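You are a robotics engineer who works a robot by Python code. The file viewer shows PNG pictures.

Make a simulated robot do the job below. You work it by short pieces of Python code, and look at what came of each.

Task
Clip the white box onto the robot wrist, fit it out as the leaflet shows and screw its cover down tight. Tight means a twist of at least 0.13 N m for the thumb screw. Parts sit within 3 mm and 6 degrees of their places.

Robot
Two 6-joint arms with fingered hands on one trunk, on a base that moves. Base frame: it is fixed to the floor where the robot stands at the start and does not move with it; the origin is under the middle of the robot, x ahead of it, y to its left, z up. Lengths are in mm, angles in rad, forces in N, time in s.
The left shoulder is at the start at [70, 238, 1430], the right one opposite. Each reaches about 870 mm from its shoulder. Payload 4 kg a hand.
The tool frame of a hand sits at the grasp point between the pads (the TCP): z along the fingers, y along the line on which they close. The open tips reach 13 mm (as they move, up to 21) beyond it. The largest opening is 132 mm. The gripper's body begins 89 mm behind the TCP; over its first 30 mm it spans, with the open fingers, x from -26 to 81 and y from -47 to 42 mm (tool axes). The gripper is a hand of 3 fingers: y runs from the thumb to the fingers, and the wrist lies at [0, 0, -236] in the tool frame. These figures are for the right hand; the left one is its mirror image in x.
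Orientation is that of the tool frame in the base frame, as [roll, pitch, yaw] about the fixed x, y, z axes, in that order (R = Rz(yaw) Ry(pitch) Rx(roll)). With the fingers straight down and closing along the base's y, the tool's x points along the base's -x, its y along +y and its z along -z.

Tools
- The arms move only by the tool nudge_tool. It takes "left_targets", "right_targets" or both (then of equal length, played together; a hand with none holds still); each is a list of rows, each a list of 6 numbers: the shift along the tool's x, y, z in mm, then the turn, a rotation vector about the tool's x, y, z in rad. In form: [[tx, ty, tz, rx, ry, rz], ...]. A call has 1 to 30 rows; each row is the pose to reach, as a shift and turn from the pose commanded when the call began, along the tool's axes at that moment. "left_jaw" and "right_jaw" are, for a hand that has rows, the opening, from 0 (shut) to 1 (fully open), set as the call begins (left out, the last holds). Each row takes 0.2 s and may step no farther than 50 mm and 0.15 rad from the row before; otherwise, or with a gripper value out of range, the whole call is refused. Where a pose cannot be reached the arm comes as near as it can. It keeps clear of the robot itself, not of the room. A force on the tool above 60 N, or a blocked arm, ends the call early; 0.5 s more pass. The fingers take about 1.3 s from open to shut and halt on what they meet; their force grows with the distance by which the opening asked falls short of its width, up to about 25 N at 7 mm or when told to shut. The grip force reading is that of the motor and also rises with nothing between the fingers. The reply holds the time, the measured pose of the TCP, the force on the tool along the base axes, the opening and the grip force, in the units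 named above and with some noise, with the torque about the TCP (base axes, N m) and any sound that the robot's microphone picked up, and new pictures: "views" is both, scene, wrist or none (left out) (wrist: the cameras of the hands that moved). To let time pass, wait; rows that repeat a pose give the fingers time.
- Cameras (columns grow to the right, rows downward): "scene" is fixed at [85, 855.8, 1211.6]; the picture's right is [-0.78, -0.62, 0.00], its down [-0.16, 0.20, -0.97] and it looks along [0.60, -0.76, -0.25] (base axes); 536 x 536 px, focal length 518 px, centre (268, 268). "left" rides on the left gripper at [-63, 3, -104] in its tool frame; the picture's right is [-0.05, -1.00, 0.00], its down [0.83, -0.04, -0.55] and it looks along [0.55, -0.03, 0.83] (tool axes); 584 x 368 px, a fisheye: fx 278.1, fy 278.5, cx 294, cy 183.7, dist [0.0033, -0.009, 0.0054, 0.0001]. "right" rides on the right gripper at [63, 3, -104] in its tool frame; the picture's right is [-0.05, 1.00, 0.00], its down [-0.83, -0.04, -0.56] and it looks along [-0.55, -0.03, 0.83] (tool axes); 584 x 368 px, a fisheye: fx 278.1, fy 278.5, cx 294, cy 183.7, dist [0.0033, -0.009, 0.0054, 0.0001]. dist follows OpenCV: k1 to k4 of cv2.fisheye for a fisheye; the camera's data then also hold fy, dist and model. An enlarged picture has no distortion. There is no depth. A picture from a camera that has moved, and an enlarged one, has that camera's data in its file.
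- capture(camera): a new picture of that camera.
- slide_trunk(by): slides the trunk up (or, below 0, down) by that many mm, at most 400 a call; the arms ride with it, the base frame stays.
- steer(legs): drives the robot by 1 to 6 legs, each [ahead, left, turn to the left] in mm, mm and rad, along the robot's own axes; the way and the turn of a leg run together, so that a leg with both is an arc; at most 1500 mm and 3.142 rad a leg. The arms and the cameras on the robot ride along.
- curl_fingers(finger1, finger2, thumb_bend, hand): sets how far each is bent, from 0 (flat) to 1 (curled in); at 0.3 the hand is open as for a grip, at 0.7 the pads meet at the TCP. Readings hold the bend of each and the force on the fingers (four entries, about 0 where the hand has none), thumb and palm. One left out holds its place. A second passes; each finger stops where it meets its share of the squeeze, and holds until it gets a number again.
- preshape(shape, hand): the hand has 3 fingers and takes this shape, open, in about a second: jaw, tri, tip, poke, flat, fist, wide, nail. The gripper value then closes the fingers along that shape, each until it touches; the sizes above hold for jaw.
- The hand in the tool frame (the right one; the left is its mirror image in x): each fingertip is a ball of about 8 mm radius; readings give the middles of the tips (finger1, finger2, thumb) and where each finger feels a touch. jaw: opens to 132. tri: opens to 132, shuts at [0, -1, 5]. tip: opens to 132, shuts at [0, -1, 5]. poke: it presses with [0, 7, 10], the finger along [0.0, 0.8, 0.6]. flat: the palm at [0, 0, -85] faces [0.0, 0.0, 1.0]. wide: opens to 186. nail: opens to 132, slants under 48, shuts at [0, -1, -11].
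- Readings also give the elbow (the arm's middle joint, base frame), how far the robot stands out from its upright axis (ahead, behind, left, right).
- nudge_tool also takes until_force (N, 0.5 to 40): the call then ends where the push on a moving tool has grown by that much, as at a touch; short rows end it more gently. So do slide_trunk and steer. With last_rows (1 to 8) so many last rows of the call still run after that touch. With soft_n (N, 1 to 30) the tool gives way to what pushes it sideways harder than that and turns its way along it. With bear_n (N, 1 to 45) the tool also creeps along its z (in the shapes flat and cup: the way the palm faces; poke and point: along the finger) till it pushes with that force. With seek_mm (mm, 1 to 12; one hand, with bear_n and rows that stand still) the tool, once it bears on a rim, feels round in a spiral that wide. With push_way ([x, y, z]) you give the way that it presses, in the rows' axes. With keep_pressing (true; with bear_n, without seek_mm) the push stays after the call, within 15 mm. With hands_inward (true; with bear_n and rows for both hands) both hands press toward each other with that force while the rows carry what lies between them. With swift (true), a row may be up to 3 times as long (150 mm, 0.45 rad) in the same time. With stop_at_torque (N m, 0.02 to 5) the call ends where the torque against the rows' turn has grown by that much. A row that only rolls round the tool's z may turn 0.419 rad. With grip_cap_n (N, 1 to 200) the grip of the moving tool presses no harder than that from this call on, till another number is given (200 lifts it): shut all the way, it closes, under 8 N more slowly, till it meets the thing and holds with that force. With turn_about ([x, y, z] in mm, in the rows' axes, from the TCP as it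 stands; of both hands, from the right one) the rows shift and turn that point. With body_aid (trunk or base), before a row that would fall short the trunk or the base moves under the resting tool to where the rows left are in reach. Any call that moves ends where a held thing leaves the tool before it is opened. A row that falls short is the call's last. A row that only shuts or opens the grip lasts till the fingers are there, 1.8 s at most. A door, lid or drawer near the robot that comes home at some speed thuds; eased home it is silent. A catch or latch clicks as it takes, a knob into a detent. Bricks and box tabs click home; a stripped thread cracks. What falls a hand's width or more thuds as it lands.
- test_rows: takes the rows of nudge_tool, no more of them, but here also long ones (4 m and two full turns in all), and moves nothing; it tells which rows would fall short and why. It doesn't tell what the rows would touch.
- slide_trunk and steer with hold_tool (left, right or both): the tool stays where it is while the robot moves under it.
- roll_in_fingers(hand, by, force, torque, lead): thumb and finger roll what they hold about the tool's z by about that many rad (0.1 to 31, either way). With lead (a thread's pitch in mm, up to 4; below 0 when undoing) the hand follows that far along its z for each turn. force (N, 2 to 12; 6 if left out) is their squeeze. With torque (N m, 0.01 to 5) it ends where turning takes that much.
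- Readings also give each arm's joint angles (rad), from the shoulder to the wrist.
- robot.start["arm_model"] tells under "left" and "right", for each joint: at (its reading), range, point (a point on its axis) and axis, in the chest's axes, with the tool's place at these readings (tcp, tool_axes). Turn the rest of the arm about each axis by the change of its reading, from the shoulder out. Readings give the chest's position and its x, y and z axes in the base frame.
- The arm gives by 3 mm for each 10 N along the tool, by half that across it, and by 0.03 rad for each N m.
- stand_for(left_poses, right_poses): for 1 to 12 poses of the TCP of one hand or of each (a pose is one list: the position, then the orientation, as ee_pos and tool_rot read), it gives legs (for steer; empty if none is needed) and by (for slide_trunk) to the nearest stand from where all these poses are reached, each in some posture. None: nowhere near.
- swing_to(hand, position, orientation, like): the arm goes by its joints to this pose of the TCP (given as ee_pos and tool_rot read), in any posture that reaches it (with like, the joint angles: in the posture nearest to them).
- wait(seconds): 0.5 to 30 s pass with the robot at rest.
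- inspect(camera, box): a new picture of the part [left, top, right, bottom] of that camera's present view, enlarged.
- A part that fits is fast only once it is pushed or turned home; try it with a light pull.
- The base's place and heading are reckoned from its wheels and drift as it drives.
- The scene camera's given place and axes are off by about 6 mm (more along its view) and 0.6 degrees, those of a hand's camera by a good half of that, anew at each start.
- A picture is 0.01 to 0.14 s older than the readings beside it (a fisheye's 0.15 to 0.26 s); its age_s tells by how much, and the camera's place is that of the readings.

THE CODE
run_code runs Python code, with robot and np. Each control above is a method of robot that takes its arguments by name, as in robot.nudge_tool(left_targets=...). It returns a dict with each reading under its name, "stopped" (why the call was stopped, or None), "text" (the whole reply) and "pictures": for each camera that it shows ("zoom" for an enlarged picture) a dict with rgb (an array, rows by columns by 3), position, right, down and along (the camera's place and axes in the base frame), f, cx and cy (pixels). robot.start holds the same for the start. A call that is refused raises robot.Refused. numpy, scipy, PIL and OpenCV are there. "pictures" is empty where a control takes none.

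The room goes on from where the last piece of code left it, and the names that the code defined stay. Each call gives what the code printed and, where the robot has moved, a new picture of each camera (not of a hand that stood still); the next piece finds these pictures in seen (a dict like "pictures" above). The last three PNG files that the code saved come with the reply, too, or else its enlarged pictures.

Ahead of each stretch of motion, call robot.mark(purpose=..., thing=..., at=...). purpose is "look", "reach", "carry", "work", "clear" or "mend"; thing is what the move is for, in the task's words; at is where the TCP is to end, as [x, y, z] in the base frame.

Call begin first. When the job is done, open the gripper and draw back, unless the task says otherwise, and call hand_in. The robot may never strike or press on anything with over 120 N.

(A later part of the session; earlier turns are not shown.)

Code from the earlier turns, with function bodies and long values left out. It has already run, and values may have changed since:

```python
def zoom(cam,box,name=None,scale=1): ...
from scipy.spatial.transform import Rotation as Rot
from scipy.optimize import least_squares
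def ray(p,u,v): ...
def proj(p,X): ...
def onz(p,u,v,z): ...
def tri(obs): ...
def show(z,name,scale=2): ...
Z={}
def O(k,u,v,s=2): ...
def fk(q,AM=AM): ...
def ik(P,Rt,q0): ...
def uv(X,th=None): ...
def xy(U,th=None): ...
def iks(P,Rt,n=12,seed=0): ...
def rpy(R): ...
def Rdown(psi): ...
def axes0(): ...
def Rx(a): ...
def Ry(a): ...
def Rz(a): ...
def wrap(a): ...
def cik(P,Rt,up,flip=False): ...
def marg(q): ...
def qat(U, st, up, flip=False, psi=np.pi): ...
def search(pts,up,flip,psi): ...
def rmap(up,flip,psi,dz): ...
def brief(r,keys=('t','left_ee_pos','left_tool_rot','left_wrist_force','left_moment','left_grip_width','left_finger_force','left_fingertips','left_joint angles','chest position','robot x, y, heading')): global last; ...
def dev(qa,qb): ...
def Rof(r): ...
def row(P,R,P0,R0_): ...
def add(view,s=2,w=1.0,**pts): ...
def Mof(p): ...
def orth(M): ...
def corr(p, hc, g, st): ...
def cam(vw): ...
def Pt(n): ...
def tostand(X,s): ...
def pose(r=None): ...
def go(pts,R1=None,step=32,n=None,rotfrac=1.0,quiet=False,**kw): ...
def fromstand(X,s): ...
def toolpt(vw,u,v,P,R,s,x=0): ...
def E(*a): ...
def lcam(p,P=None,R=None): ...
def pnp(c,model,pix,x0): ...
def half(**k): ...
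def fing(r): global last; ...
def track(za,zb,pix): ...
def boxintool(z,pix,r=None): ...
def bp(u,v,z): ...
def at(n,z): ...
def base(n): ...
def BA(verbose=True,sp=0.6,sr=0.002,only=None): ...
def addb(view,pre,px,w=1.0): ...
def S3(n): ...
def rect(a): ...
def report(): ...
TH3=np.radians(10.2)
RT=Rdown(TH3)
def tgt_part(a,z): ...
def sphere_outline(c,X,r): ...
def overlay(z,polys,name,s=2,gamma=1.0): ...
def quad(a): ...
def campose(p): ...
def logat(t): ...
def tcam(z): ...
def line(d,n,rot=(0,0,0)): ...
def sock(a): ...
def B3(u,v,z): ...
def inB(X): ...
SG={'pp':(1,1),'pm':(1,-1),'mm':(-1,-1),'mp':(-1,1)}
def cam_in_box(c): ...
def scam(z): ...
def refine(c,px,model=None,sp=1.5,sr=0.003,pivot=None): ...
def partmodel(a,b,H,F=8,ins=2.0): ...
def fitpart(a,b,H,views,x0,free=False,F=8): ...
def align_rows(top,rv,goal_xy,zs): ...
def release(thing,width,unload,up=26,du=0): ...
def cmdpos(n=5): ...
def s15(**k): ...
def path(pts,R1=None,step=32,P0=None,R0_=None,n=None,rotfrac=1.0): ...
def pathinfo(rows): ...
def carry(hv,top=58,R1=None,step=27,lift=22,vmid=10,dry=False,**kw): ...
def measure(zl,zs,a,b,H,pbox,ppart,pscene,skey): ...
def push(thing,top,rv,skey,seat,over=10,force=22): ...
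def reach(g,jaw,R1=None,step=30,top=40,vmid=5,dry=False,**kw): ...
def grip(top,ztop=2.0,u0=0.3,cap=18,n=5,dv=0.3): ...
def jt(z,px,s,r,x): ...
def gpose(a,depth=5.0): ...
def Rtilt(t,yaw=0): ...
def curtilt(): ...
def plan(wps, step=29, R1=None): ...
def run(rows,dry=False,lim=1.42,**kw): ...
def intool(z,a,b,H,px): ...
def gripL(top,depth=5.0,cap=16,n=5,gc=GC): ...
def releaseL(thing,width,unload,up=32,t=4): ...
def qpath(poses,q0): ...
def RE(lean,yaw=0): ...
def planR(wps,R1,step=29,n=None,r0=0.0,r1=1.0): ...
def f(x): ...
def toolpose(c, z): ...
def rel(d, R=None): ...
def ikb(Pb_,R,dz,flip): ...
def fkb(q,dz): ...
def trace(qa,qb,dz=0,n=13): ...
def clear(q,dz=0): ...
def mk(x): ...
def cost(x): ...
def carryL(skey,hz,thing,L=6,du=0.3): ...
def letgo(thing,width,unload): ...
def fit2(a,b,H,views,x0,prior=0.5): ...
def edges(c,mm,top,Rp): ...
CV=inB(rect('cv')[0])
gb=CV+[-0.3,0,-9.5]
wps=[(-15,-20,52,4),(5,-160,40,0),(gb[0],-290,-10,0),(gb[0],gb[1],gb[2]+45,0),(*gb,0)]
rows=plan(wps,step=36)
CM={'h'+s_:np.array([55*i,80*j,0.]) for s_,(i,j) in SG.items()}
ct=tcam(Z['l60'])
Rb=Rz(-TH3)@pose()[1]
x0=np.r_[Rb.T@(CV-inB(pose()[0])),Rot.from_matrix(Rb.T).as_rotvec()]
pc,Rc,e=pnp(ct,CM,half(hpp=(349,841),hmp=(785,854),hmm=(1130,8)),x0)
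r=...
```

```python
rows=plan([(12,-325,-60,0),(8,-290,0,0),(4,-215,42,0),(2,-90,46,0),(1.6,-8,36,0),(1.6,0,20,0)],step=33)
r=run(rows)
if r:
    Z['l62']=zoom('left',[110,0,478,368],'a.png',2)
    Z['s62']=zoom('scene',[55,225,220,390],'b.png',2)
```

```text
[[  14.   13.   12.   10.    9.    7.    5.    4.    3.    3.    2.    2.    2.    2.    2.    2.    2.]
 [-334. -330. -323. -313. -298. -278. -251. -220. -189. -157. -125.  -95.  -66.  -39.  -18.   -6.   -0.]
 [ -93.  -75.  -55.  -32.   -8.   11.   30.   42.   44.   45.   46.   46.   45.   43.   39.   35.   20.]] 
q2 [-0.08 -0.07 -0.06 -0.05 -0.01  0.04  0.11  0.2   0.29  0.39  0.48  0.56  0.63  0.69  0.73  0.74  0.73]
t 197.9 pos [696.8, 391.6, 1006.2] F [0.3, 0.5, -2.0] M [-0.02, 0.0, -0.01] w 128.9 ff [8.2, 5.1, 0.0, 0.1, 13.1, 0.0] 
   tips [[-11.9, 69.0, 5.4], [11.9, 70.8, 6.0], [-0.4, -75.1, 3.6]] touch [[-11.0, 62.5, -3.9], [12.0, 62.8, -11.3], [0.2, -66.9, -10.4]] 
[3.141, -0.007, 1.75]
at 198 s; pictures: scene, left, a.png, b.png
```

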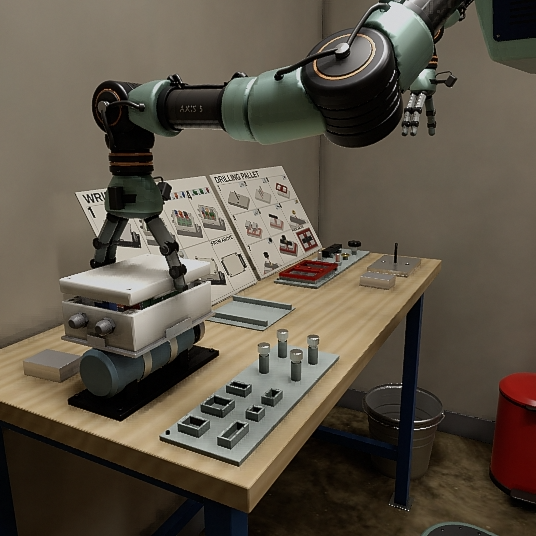

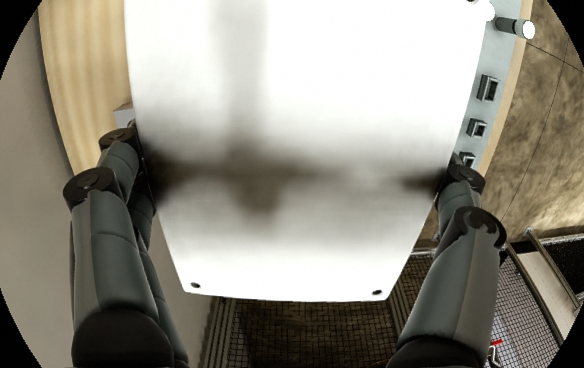

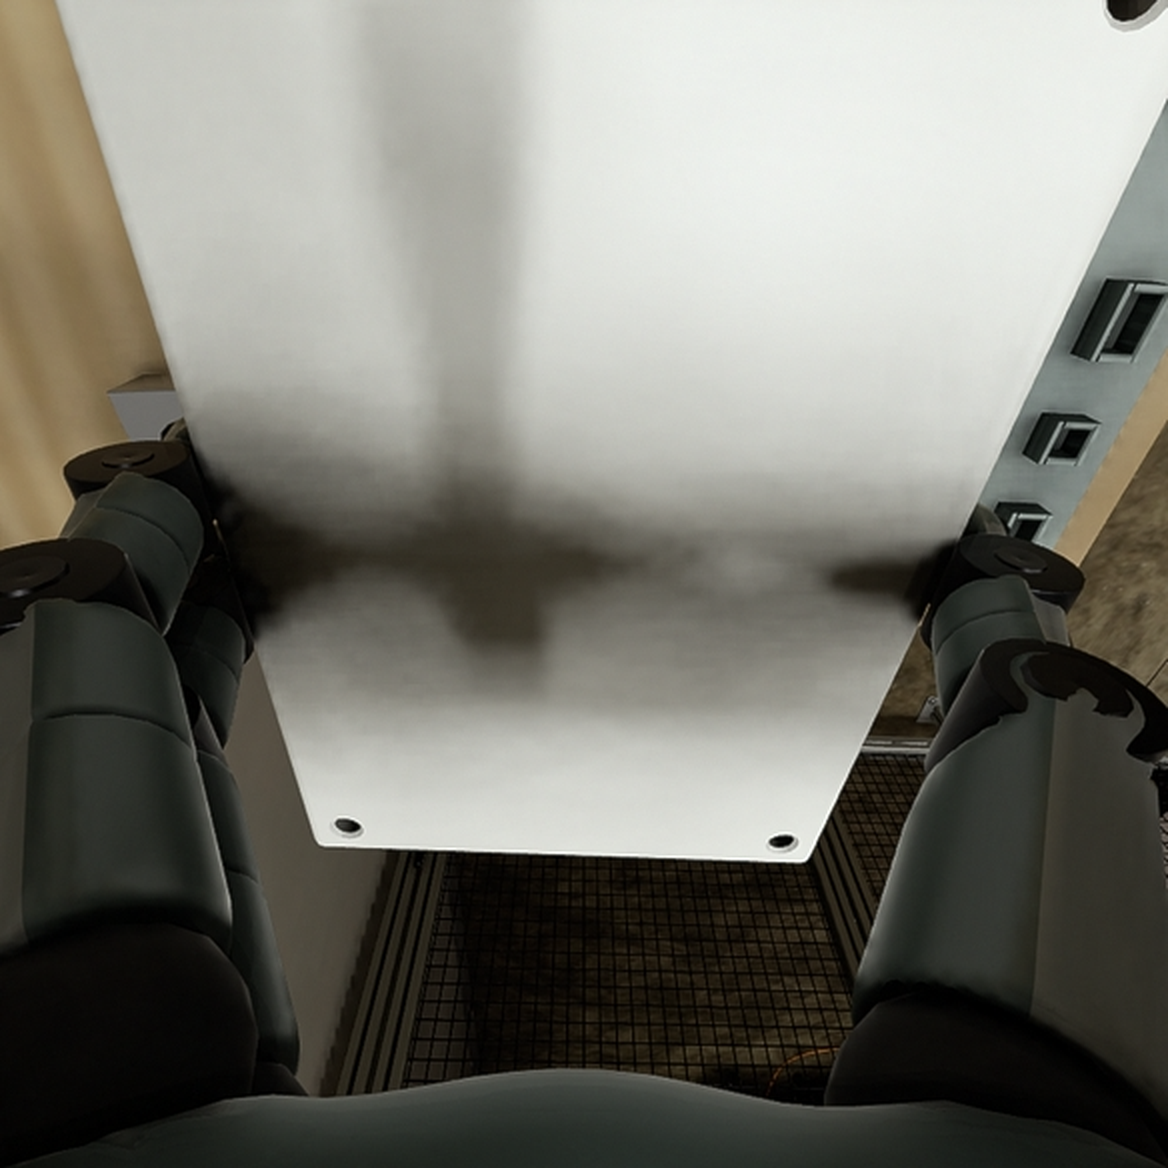

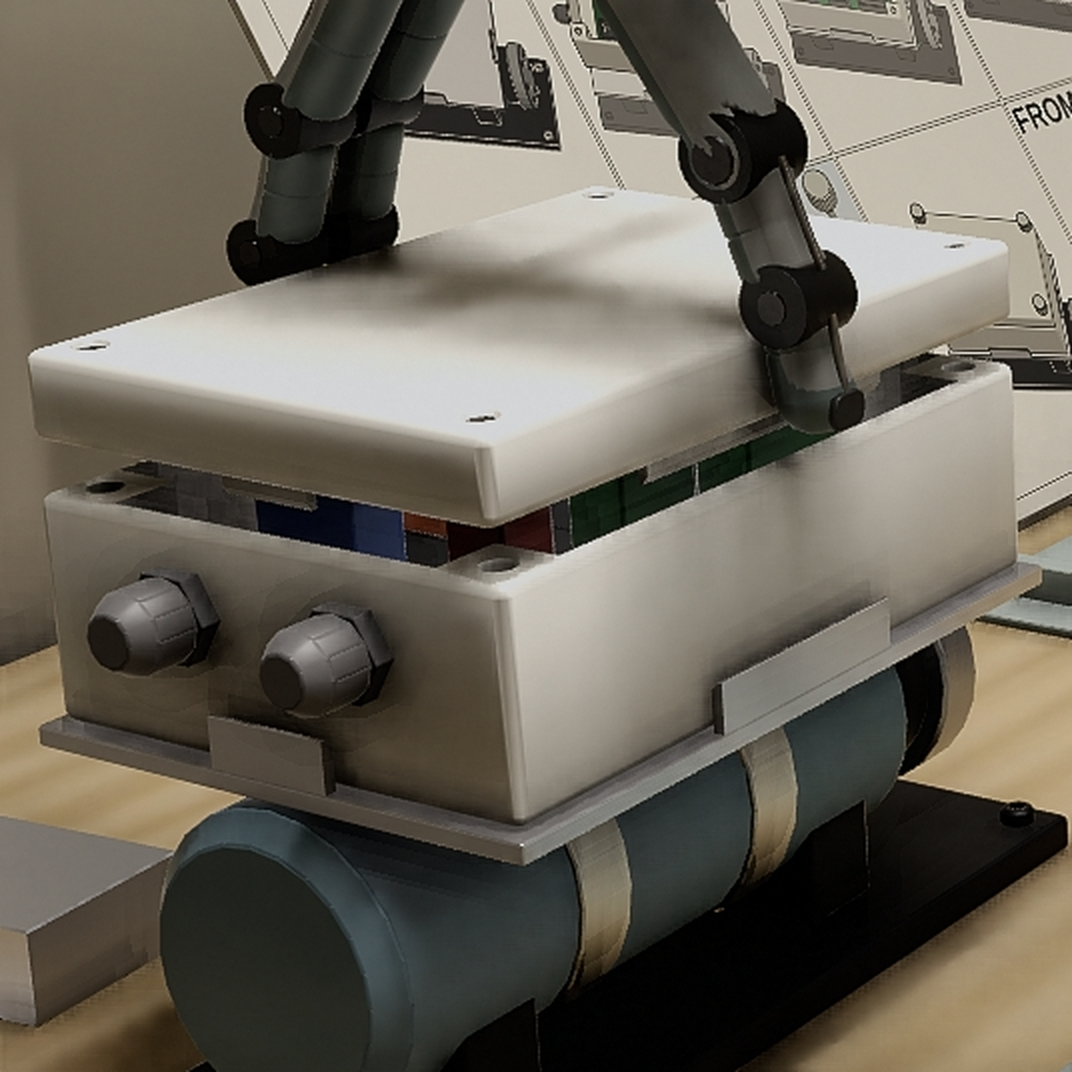

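```python
Z['s63']=zoom('scene',[55,265,100,310],'a.png',1.5)
Z['s64']=zoom('scene',[110,278,155,323],'b.png',1.5)
Z['s65']=zoom('scene',[178,248,223,293],'c.png',1.5)
```

```text
at 198 s; pictures: a.png, b.png, c.png
```

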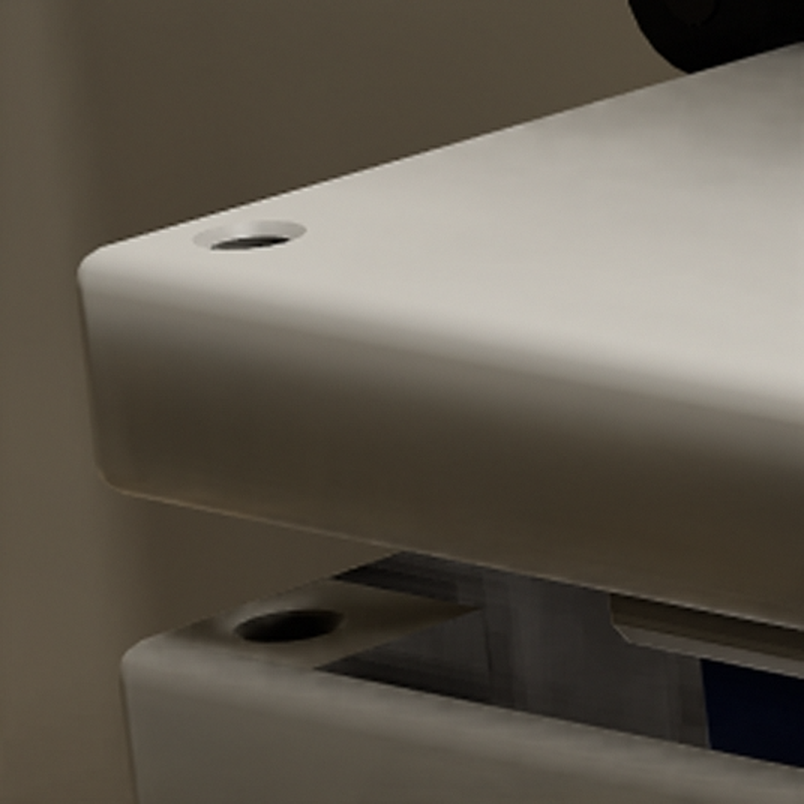

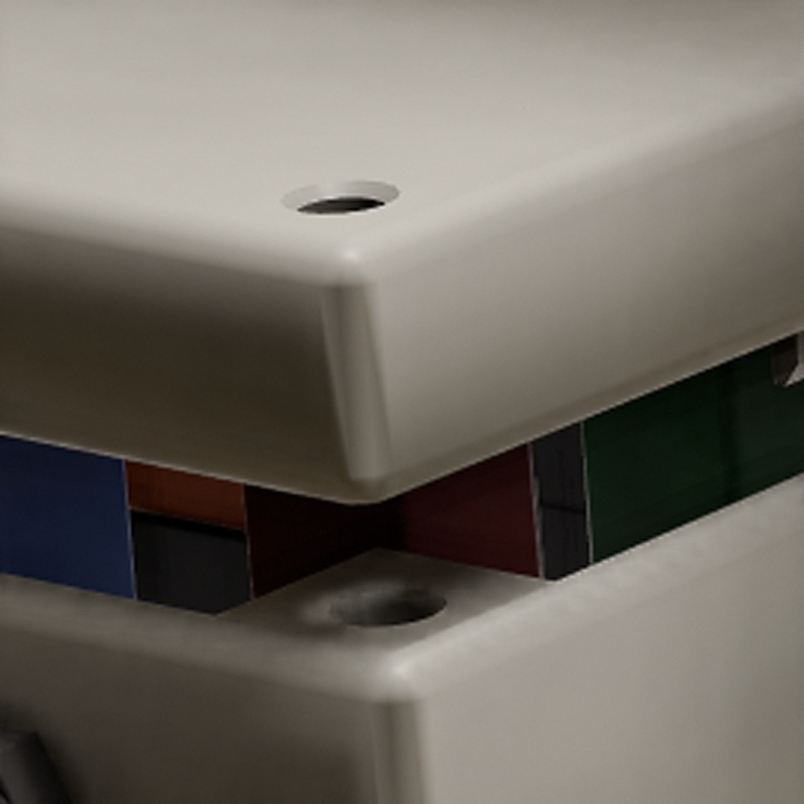

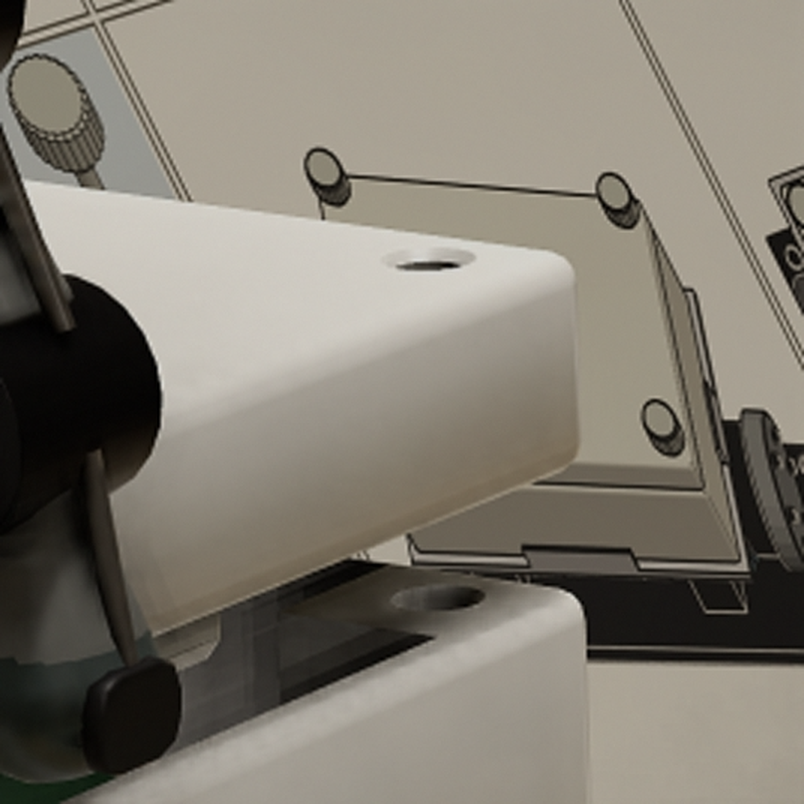

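```python
obsB=[('s63','hpp',(289,625),1.5),('s64','hmp',(387,607),1.5),('s65','hmm',(438,597),1.5)]
obsC=[('s63','hpp',(249,235),1.5),('s64','hmp',(341,197),1.5),('s65','hmm',(429,259),1.5),('s62','hpm',(598,194),2)]
cams={k:scam(Z[k]) for k in ('s62','s63','s64','s65')}
def camx(c,x):
    q=dict(c); R=Rot.from_rotvec(x[3:]).as_matrix(); q.update(position=c['position']+x[:3],right=R@c['right'],down=R@c['down'],along=R@c['along']); return q
cl=cam_in_box(lcam(Z['l62'])); pl=half(hpp=(346,827),hmp=(782,842),hmm=(1137,-6))
def f(x,wl):
    R=Rot.from_rotvec(x[9:12]).as_matrix(); o=[x[:3]/1.0,x[3:6]/0.001,x[12:15]/1.2,x[15:18]/0.004]
    for k,n,p,s_ in obsB: o.append((proj(camx(cams[k],x[:6]),CM[n])*s_-p)/1.5)
    for k,n,p,s_ in obsC: o.append((proj(camx(cams[k],x[:6]),x[6:9]+R@CM[n])*s_-p)/1.5)
    for n,p in pl.items(): o.append((proj(camx(cl,x[12:18]),x[6:9]+R@CM[n])-p)*wl*(0.4 if n=='hmm' else 1))
    return np.concatenate(o)
for wl in (0,1.5):
    x0=np.zeros(18); x0[8]=30; s=least_squares(f,x0,args=(wl,),x_scale=[1,1,1,.001,.001,.001]*3); x=s.x
    print('cam',x[:3],'cover',x[6:9],np.degrees(x[9:12]),'left shift',x[12:15],'rms',np.sqrt(np.mean(s.fun**2)).round(2),s.fun[12:26].round(1))
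cvp,cvr=x[6:9],x[9:12]
print(inB(pose()[0]),inB(cmdpos()))
```

```text
cam [ 0.43 -1.05 -0.56] cover [ 0.25 -0.41 30.88] [ 0.16 -0.09 -0.69] left shift [-0.  0. -0.] rms 0.31 [ 0.5  0.   0.2  0.2 -0.8 -0.2 -0.1 -0.1  0.1  0.1 -0.1 -0.1  0.3  0.3]
cam [ 0.45 -1.03 -0.57] cover [ 0.24 -0.41 30.88] [ 0.16 -0.09 -0.7 ] left shift [0.7  0.31 0.68] rms 0.48 [ 0.5  0.   0.2  0.2 -0.9 -0.3 -0.  -0.1  0.   0.1 -0.  -0.1  0.3  0.3]
[ 2.6 -0.  20. ] [ 1.59 -0.   20.39]
at 198 s; pictures: scene
```

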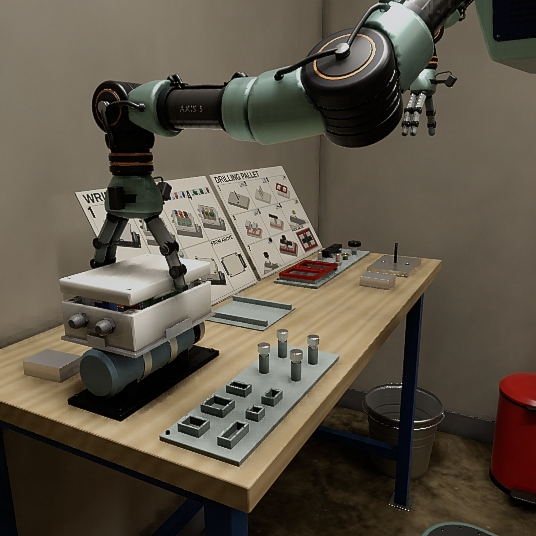

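```python
rows=align_rows(cvp,cvr,(0,0),[28.5,25.5,23,21,19,17.5,16,14.5])
r=robot.nudge_tool(left_targets=rows,until_force=7); fing(r); print([l for l in r['text'].split('\n') if 'heard' in l],inB(pose()[0]),inB(cmdpos(3)))
Z['s66']=zoom('scene',[55,225,220,390],'a.png',2)
```

```text
t 200.2 pos [695.6, 391.1, 994.2] F [1.6, -0.7, 1.0] M [-0.03, 0.02, 0.02] w 129.2 ff [8.7, 5.2, 0.0, 0.0, 12.3, 0.0] 
   tips [[-12.1, 68.1, 6.4], [11.4, 69.5, 7.4], [0.5, -76.4, 3.4]] touch [[-10.7, 62.3, -4.2], [12.6, 62.8, -10.3], [-0.3, -66.4, -10.4]] stopped in row 8 (left hand): the force on the tool changed by as much as was asked; the commanded pose now lies on the row's line, as far along as the tool got
[] [ 1.33 -0.28  8.  ] [1.18 0.26 8.5 ]
at 200 s; pictures: scene, left, a.png
```

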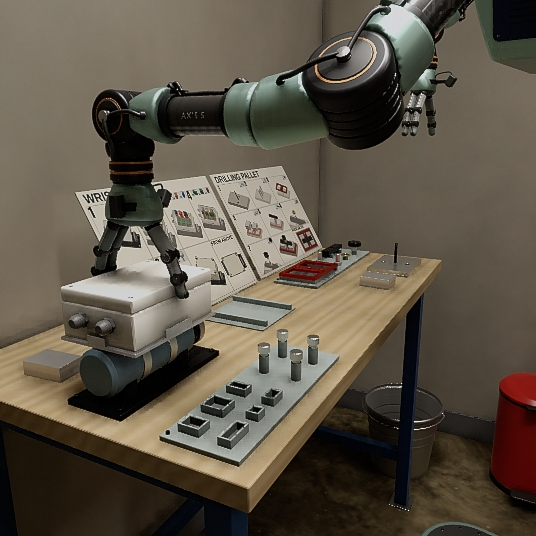

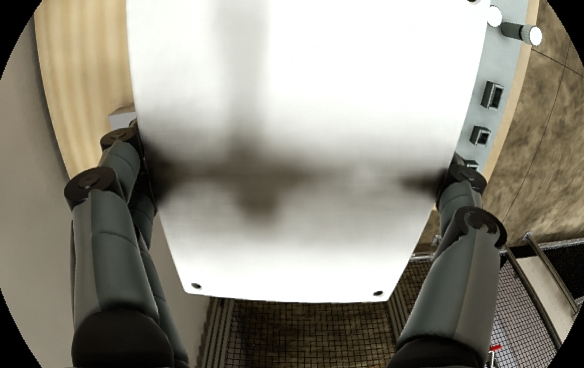

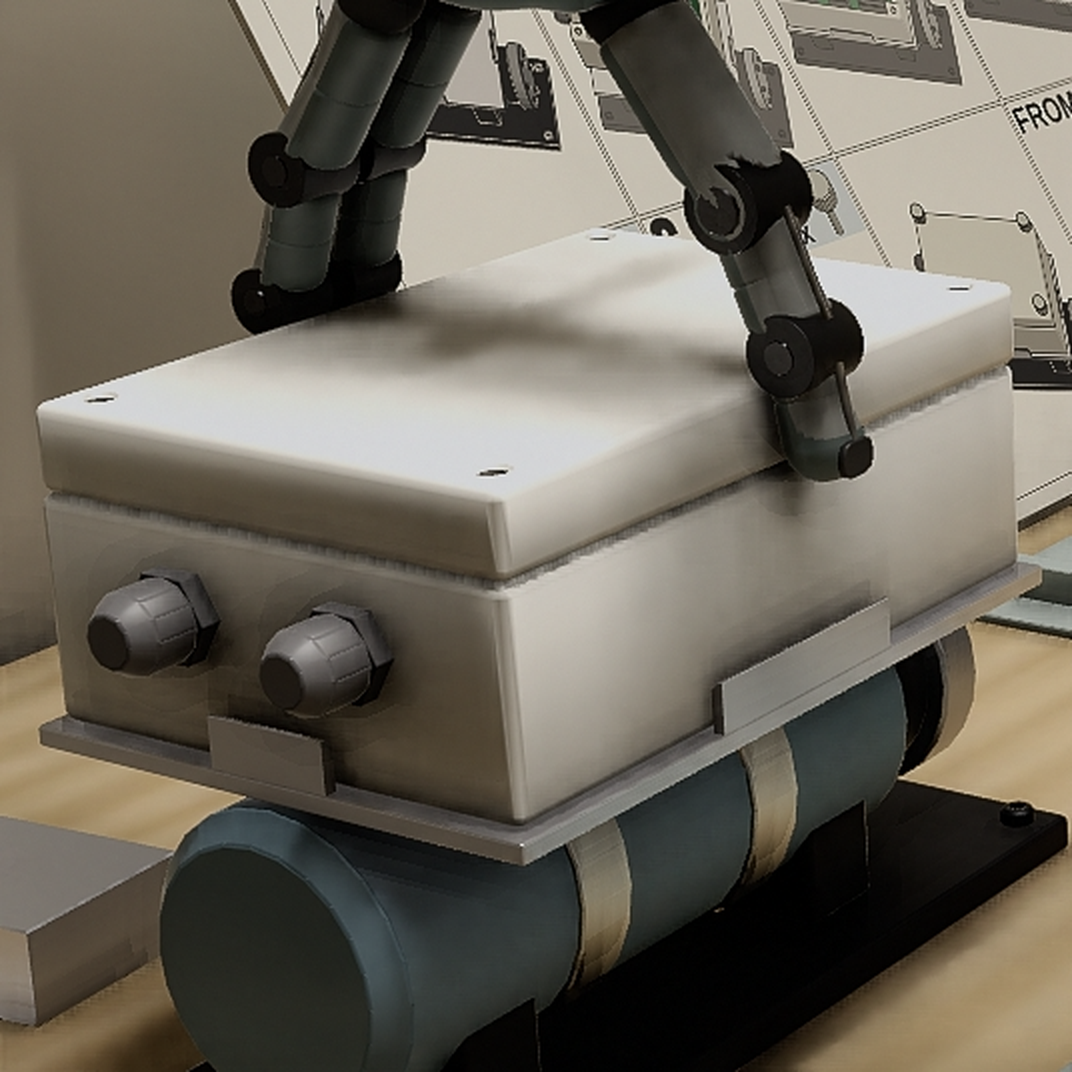

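```python
Z['s63']=zoom('scene',[55,265,100,310],'a.png',1.5)
Z['s64']=zoom('scene',[110,278,155,323],'b.png',1.5)
Z['s65']=zoom('scene',[178,248,223,293],'c.png',1.5)
```

```text
at 200 s; pictures: a.png, b.png, c.png
```

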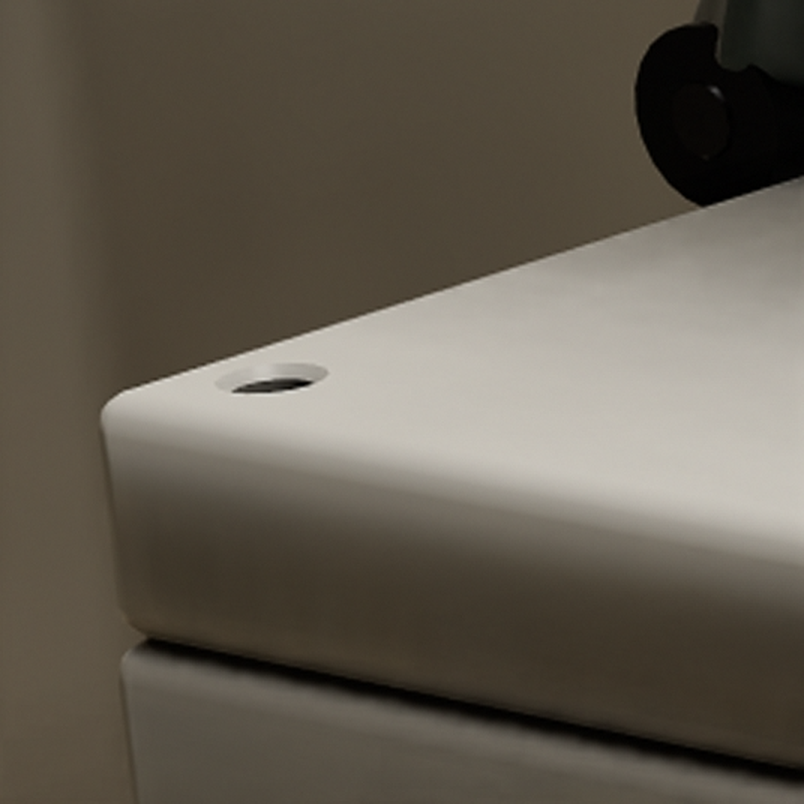

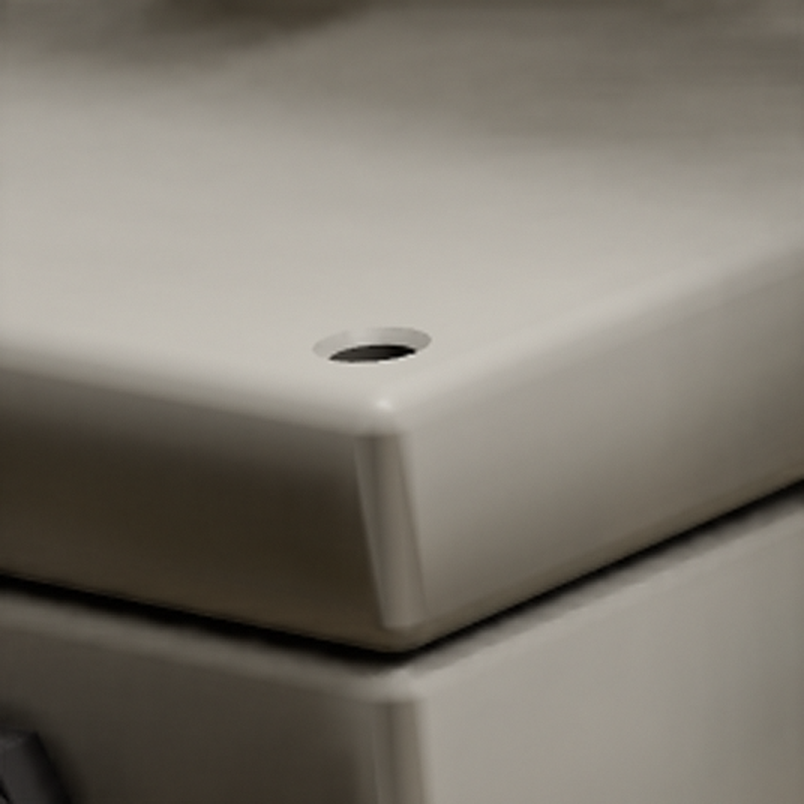

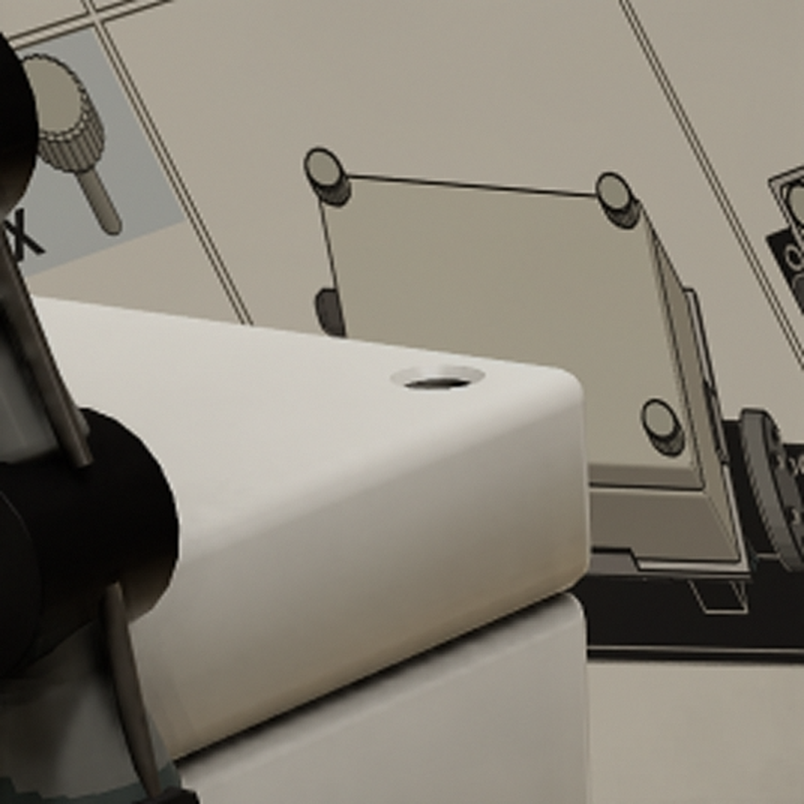

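```python
robot.mark(purpose='clear',thing='cover',at=[float(a) for a in B3(-10,-10,55)])
r=robot.nudge_tool(left_targets=[[0,0,0,0,0,0]]*1,left_jaw=0.76); fing(r)
if max(r['left_finger forces'])<0.6:
    r=robot.nudge_tool(left_targets=[rel((0,0,8)),rel((0,0,22)),rel((-5,-6,38)),rel((-14,-16,48))]); fing(r)
Z['s67']=zoom('scene',[250,322,330,402],'a.png',2)
Z['s68']=zoom('scene',[55,225,220,390],'b.png',2)
Z['l68']=zoom('left',[110,0,478,368],'c.png',2)
```

```text
t 201.6 pos [695.0, 391.5, 995.0] F [0.66, 0.0, 0.44] M [-0.02, -0.02, 0.01] w 139.6 ff [0.1, 0.0, 0.0, 0.0, 0.1, 0.0] 
   tips [[-11.8, 79.0, 1.6], [11.8, 77.6, 2.5], [0.2, -79.6, 2.0]] touch None 
t 202.9 pos [686.8, 371.6, 1044.0] F [-0.5, 0.2, 0.2] M [0.05, -0.02, 0.0] w 139.6 ff [0.1, 0.0, 0.1, 0.0, 0.0, 0.1] 
   tips [[-11.8, 79.0, 1.6], [11.8, 77.6, 2.5], [0.2, -79.6, 2.0]] touch None
at 203 s; pictures: scene, left, a.png, b.png, c.png
```

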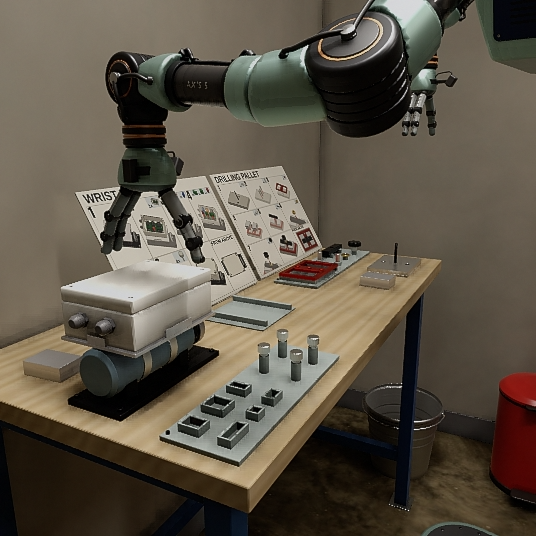

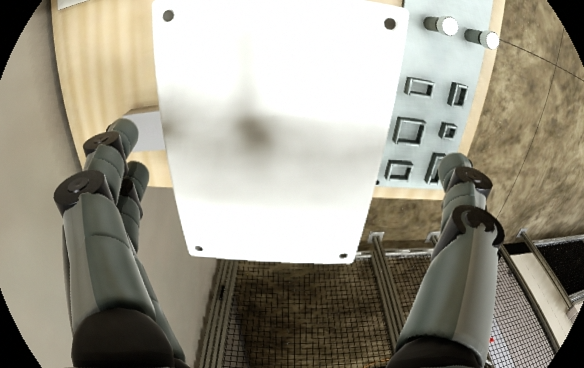

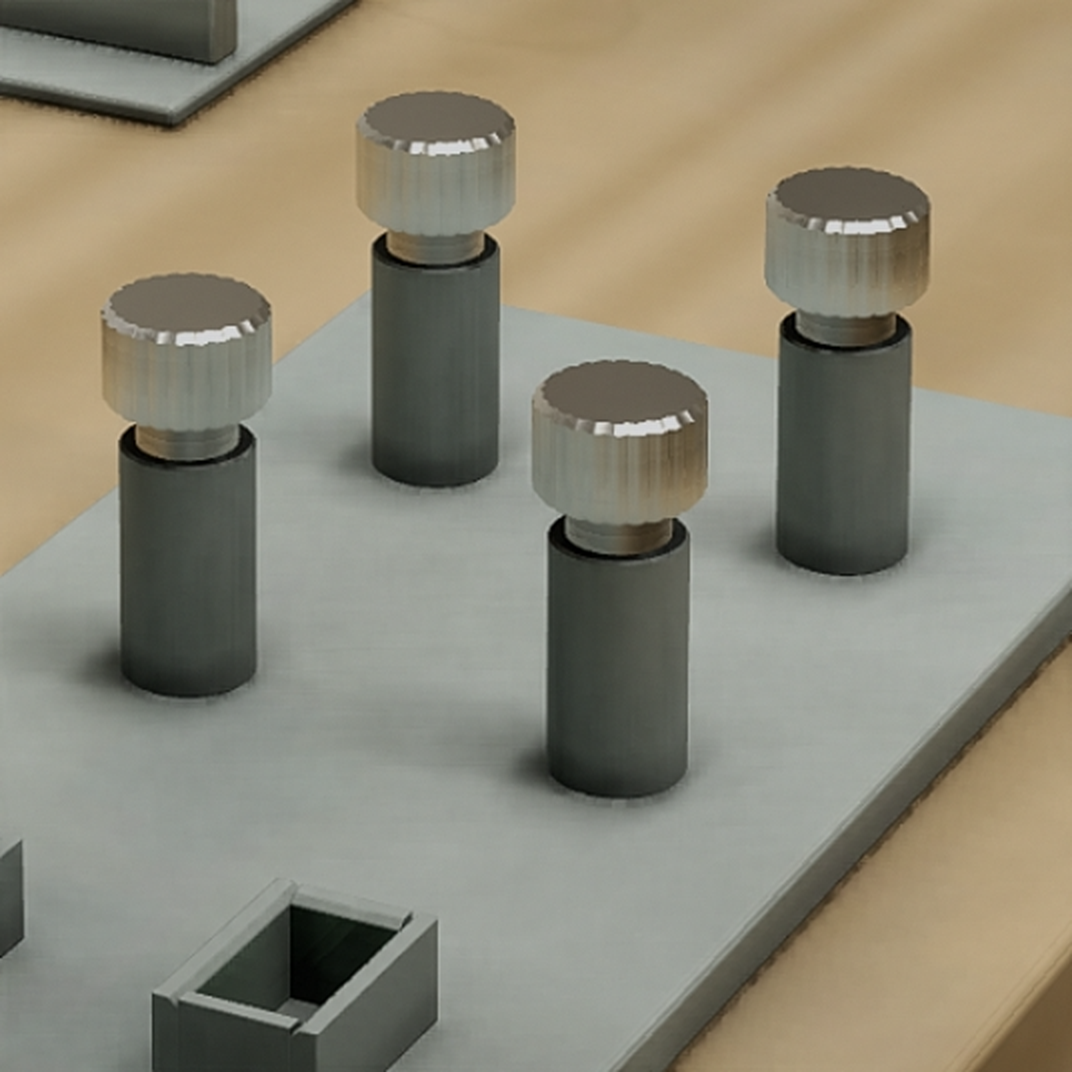

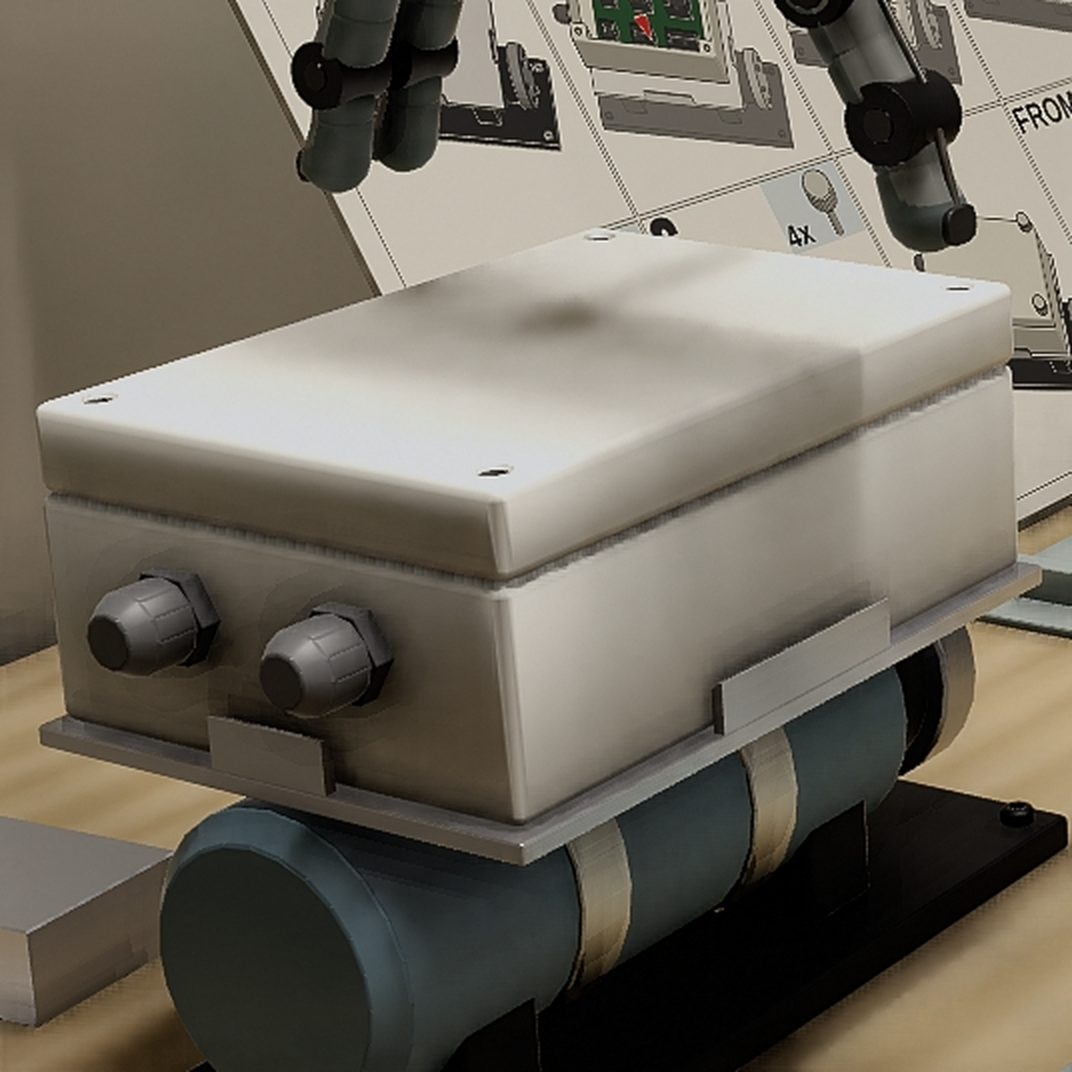

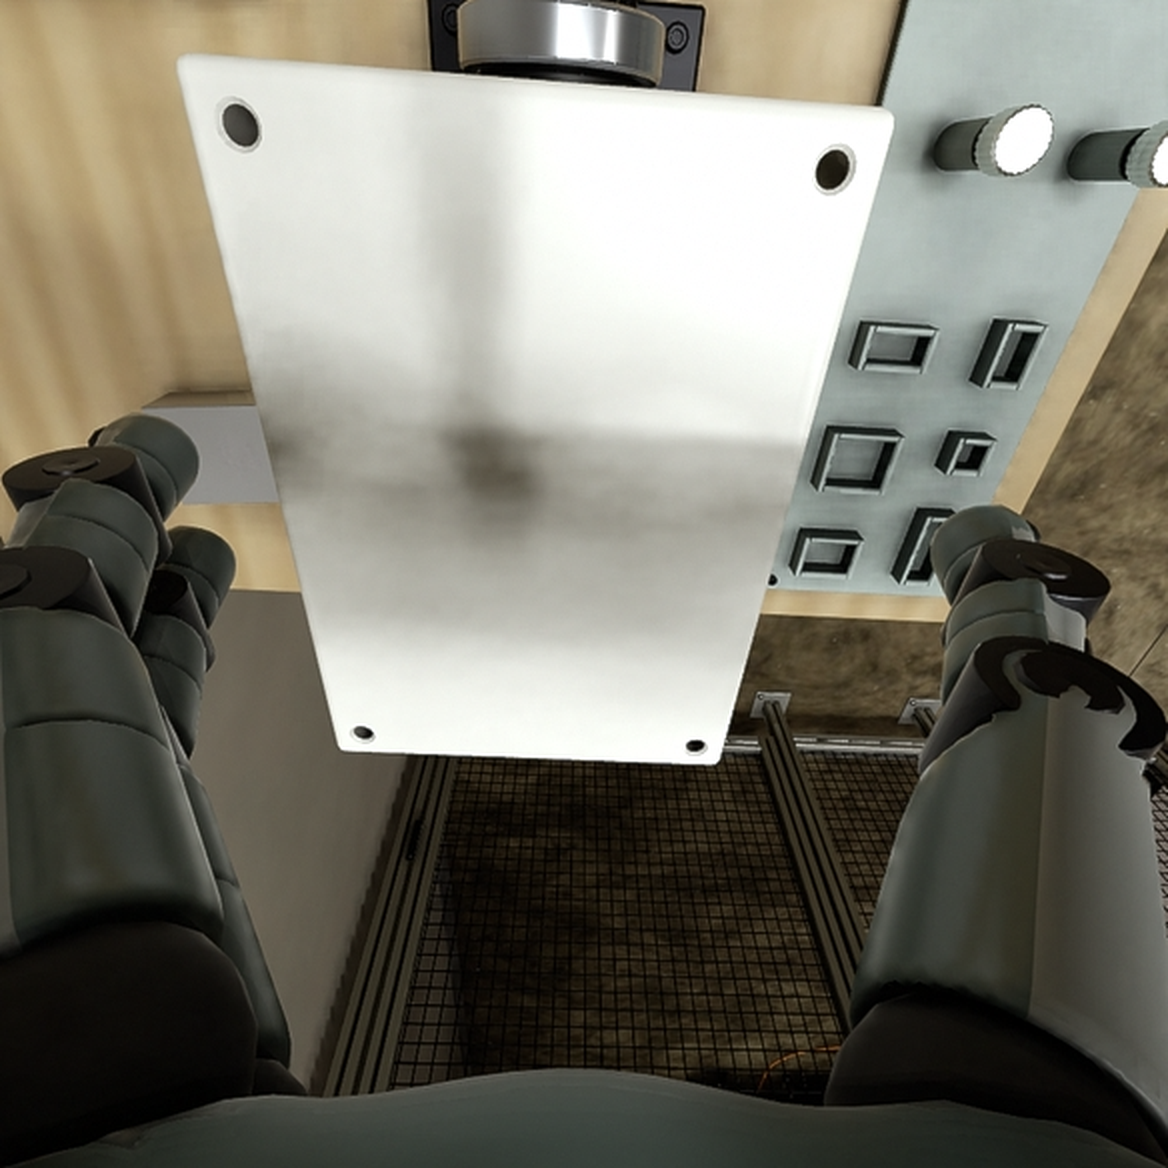

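```python
c2=scam(Z['s67']); SC={k:inB(S3(k)) for k in ('sA','sB','sC','sD')}; print(SC)
def circ(c,X,r): return proj(c,np.array([X+[r*np.cos(t),r*np.sin(t),0] for t in np.linspace(0,2*np.pi,60)]))
for k,X in SC.items(): print(k,(proj(c2,X)*2).round(0))
X=SC['sC']; sc_=np.ptp(circ(c2,X,10)[:,0])*2/20; print('px/mm',sc_,'head',176/sc_,'collar',107/sc_,'tube',142/sc_)
for nm,rr,y in (('top',7.6,423),('head bottom',9,525),('collar bottom',5.5,556),('tube top',7,561),('tube bottom',7,798)):
    zz=np.linspace(0,60,601); yy=[circ(c2,X-[0,0,z_],rr)[:,1].max()*2 for z_ in zz]; print(nm,np.interp(y,yy,zz))
obsC=[('s63','hpp',(271,378),1.5),('s64','hmp',(372,345),1.5),('s65','hmm',(438,378),1.5),('s68','hpm',(600,235),2)]
cams={k:scam(Z[k]) for k in ('s68','s63','s64','s65')}
cl=cam_in_box(lcam(Z['l68'])); pl=half(hpp=(363,734),hmp=(696,747),hmm=(835,169),hpm=(239,124))
x0=np.zeros(18); x0[8]=18; s=least_squares(f,x0,args=(1.5,),x_scale=[1,1,1,.001,.001,.001]*3); x=s.x
print('cam',x[:3],'cover',x[6:9],np.degrees(x[9:12]),'left shift',x[12:15],'rms',np.sqrt(np.mean(s.fun**2)).round(2)); SCX=x[:6].copy()
HOLE={n:x[6:9]+Rot.from_rotvec(x[9:12]).as_matrix()@p for n,p in CM.items()}; print(HOLE)
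for n,p in HOLE.items(): print(n,[ikb(p+[0,0,dz_],RT,0,True) for dz_ in (15,55)])
for k,X in SC.items(): print(k,ikb(X,RT,0,True))
```

```text
{'sA': array([-155.18,  -95.09,  -92.44]), 'sB': array([-155.14, -160.01,  -92.42]), 'sC': array([-210.28,  -94.96,  -92.34]), 'sD': array([-210.17, -160.01,  -92.47])}
sA [187. 303.]
sB [435. 117.]
sC [621. 391.]
sD [847. 194.]
px/mm 8.948573775858938 head 19.667938646804807 collar 11.957212700046103 tube 15.868450499126604
top 0.49216633203358195
head bottom 12.104169004884199
collar bottom 17.48248751170901
tube top 17.385259023175312
tube bottom 46.36577039267782
cam [ 0.4  -1.09 -0.58] cover [-0.83 -0.03 20.07] [ 0.03 -0.03 -0.18] left shift [ 0.08  0.23 -0.03] rms 0.39
{'hpp': array([54.42, 79.79, 20.15]), 'hpm': array([ 53.92, -80.2 ,  20.05]), 'hmm': array([-56.08, -79.86,  19.99]), 'hmp': array([-55.58,  80.14,  20.08])}
hpp [array([ 0.58,  0.73,  0.  ,  0.79,  0.59, -1.52, -0.3 ]), array([ 0.55,  0.77,  0.  ,  0.92,  0.64, -1.62, -0.25])]
hpm [array([ 0.43,  0.5 ,  0.  ,  1.24,  0.46, -1.71,  0.03]), array([ 0.45,  0.54,  0.  ,  1.33,  0.49, -1.81,  0.06])]
hmm [array([ 0.  ,  0.71,  0.  ,  1.73,  0.72, -1.69,  0.29]), array([ 0.02,  0.8 ,  0.  ,  1.81,  0.81, -1.75,  0.36])]
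hmp [array([-0.09,  1.06,  0.  ,  1.39,  1.08, -1.4 ,  0.03]), array([-0.15,  1.2 ,  0.  ,  1.48,  1.22, -1.39,  0.1 ])]
sA [-0.3   0.56  0.    1.7   0.54 -1.38  0.26]
sB [-0.26  0.34  0.    1.75  0.34 -1.49  0.25]
sC [-0.49  0.61  0.    1.84  0.55 -1.3   0.35]
sD [-0.43  0.36  0.    1.89  0.33 -1.44  0.3 ]
at 203 s; pictures: none, as the robot has not moved
```

```python
GS=np.array([0,2.3,4.6]); DS=5.5
def sgrasp(k,yaw): return SC[k]-[0,0,DS]-Rz(-TH3)@Rtilt(0,yaw)@GS
gb=sgrasp('sA',45); robot.mark(purpose='reach',thing='thumb screw 1',at=[float(a) for a in B3(*gb)])
r=robot.preshape(shape='tip',hand='left'); fing(r)
rows=planR([(-80,-60,52),(-138,-90,5),(gb[0]+1,gb[1],gb[2]+35),tuple(gb)],Rtilt(0,45),n=11,r1=0.8)
r=run(rows,left_jaw=27/132)
if r:
    Z['l70']=zoom('left',[215,70,375,230],'a.png',2)
    Z['s70']=zoom('scene',[230,315,305,390],'b.png',2)
```

```text
t 203.8 pos [686.5, 372.1, 1044.0] F [0.7, 0.5, 0.1] M [-0.02, 0.0, -0.03] w 131.5 ff [0.1, 0.0, 0.1, 0.1, 0.0, 0.1] 
   tips [[-11.9, 73.6, 5.5], [11.8, 74.8, 4.5], [0.2, -75.2, 3.6]] touch None 
[[ -25.  -42.  -62.  -84. -109. -131. -144. -152. -156. -156. -157.]
 [ -25.  -37.  -49.  -62.  -76.  -87.  -92.  -96.  -97.  -97.  -97.]
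 [  56.   55.   54.   51.   38.   16.   -8.  -35.  -59.  -79.  -94.]] 
q2 [0.82 0.84 0.87 0.9  0.9  0.85 0.78 0.7  0.63 0.58 0.55]
t 207.2 pos [557.1, 269.1, 891.2] F [-0.1, -0.1, -0.4] M [-0.02, 0.0, 0.04] w 26.1 ff [0.0, 0.1, 0.1, 0.0, 0.1, 0.0] 
   tips [[-12.6, 20.8, 5.5], [11.8, 21.2, 5.7], [-0.4, -23.0, 4.2]] touch None 
[3.134, -0.003, 2.536]
at 207 s; pictures: scene, left, a.png, b.png
```

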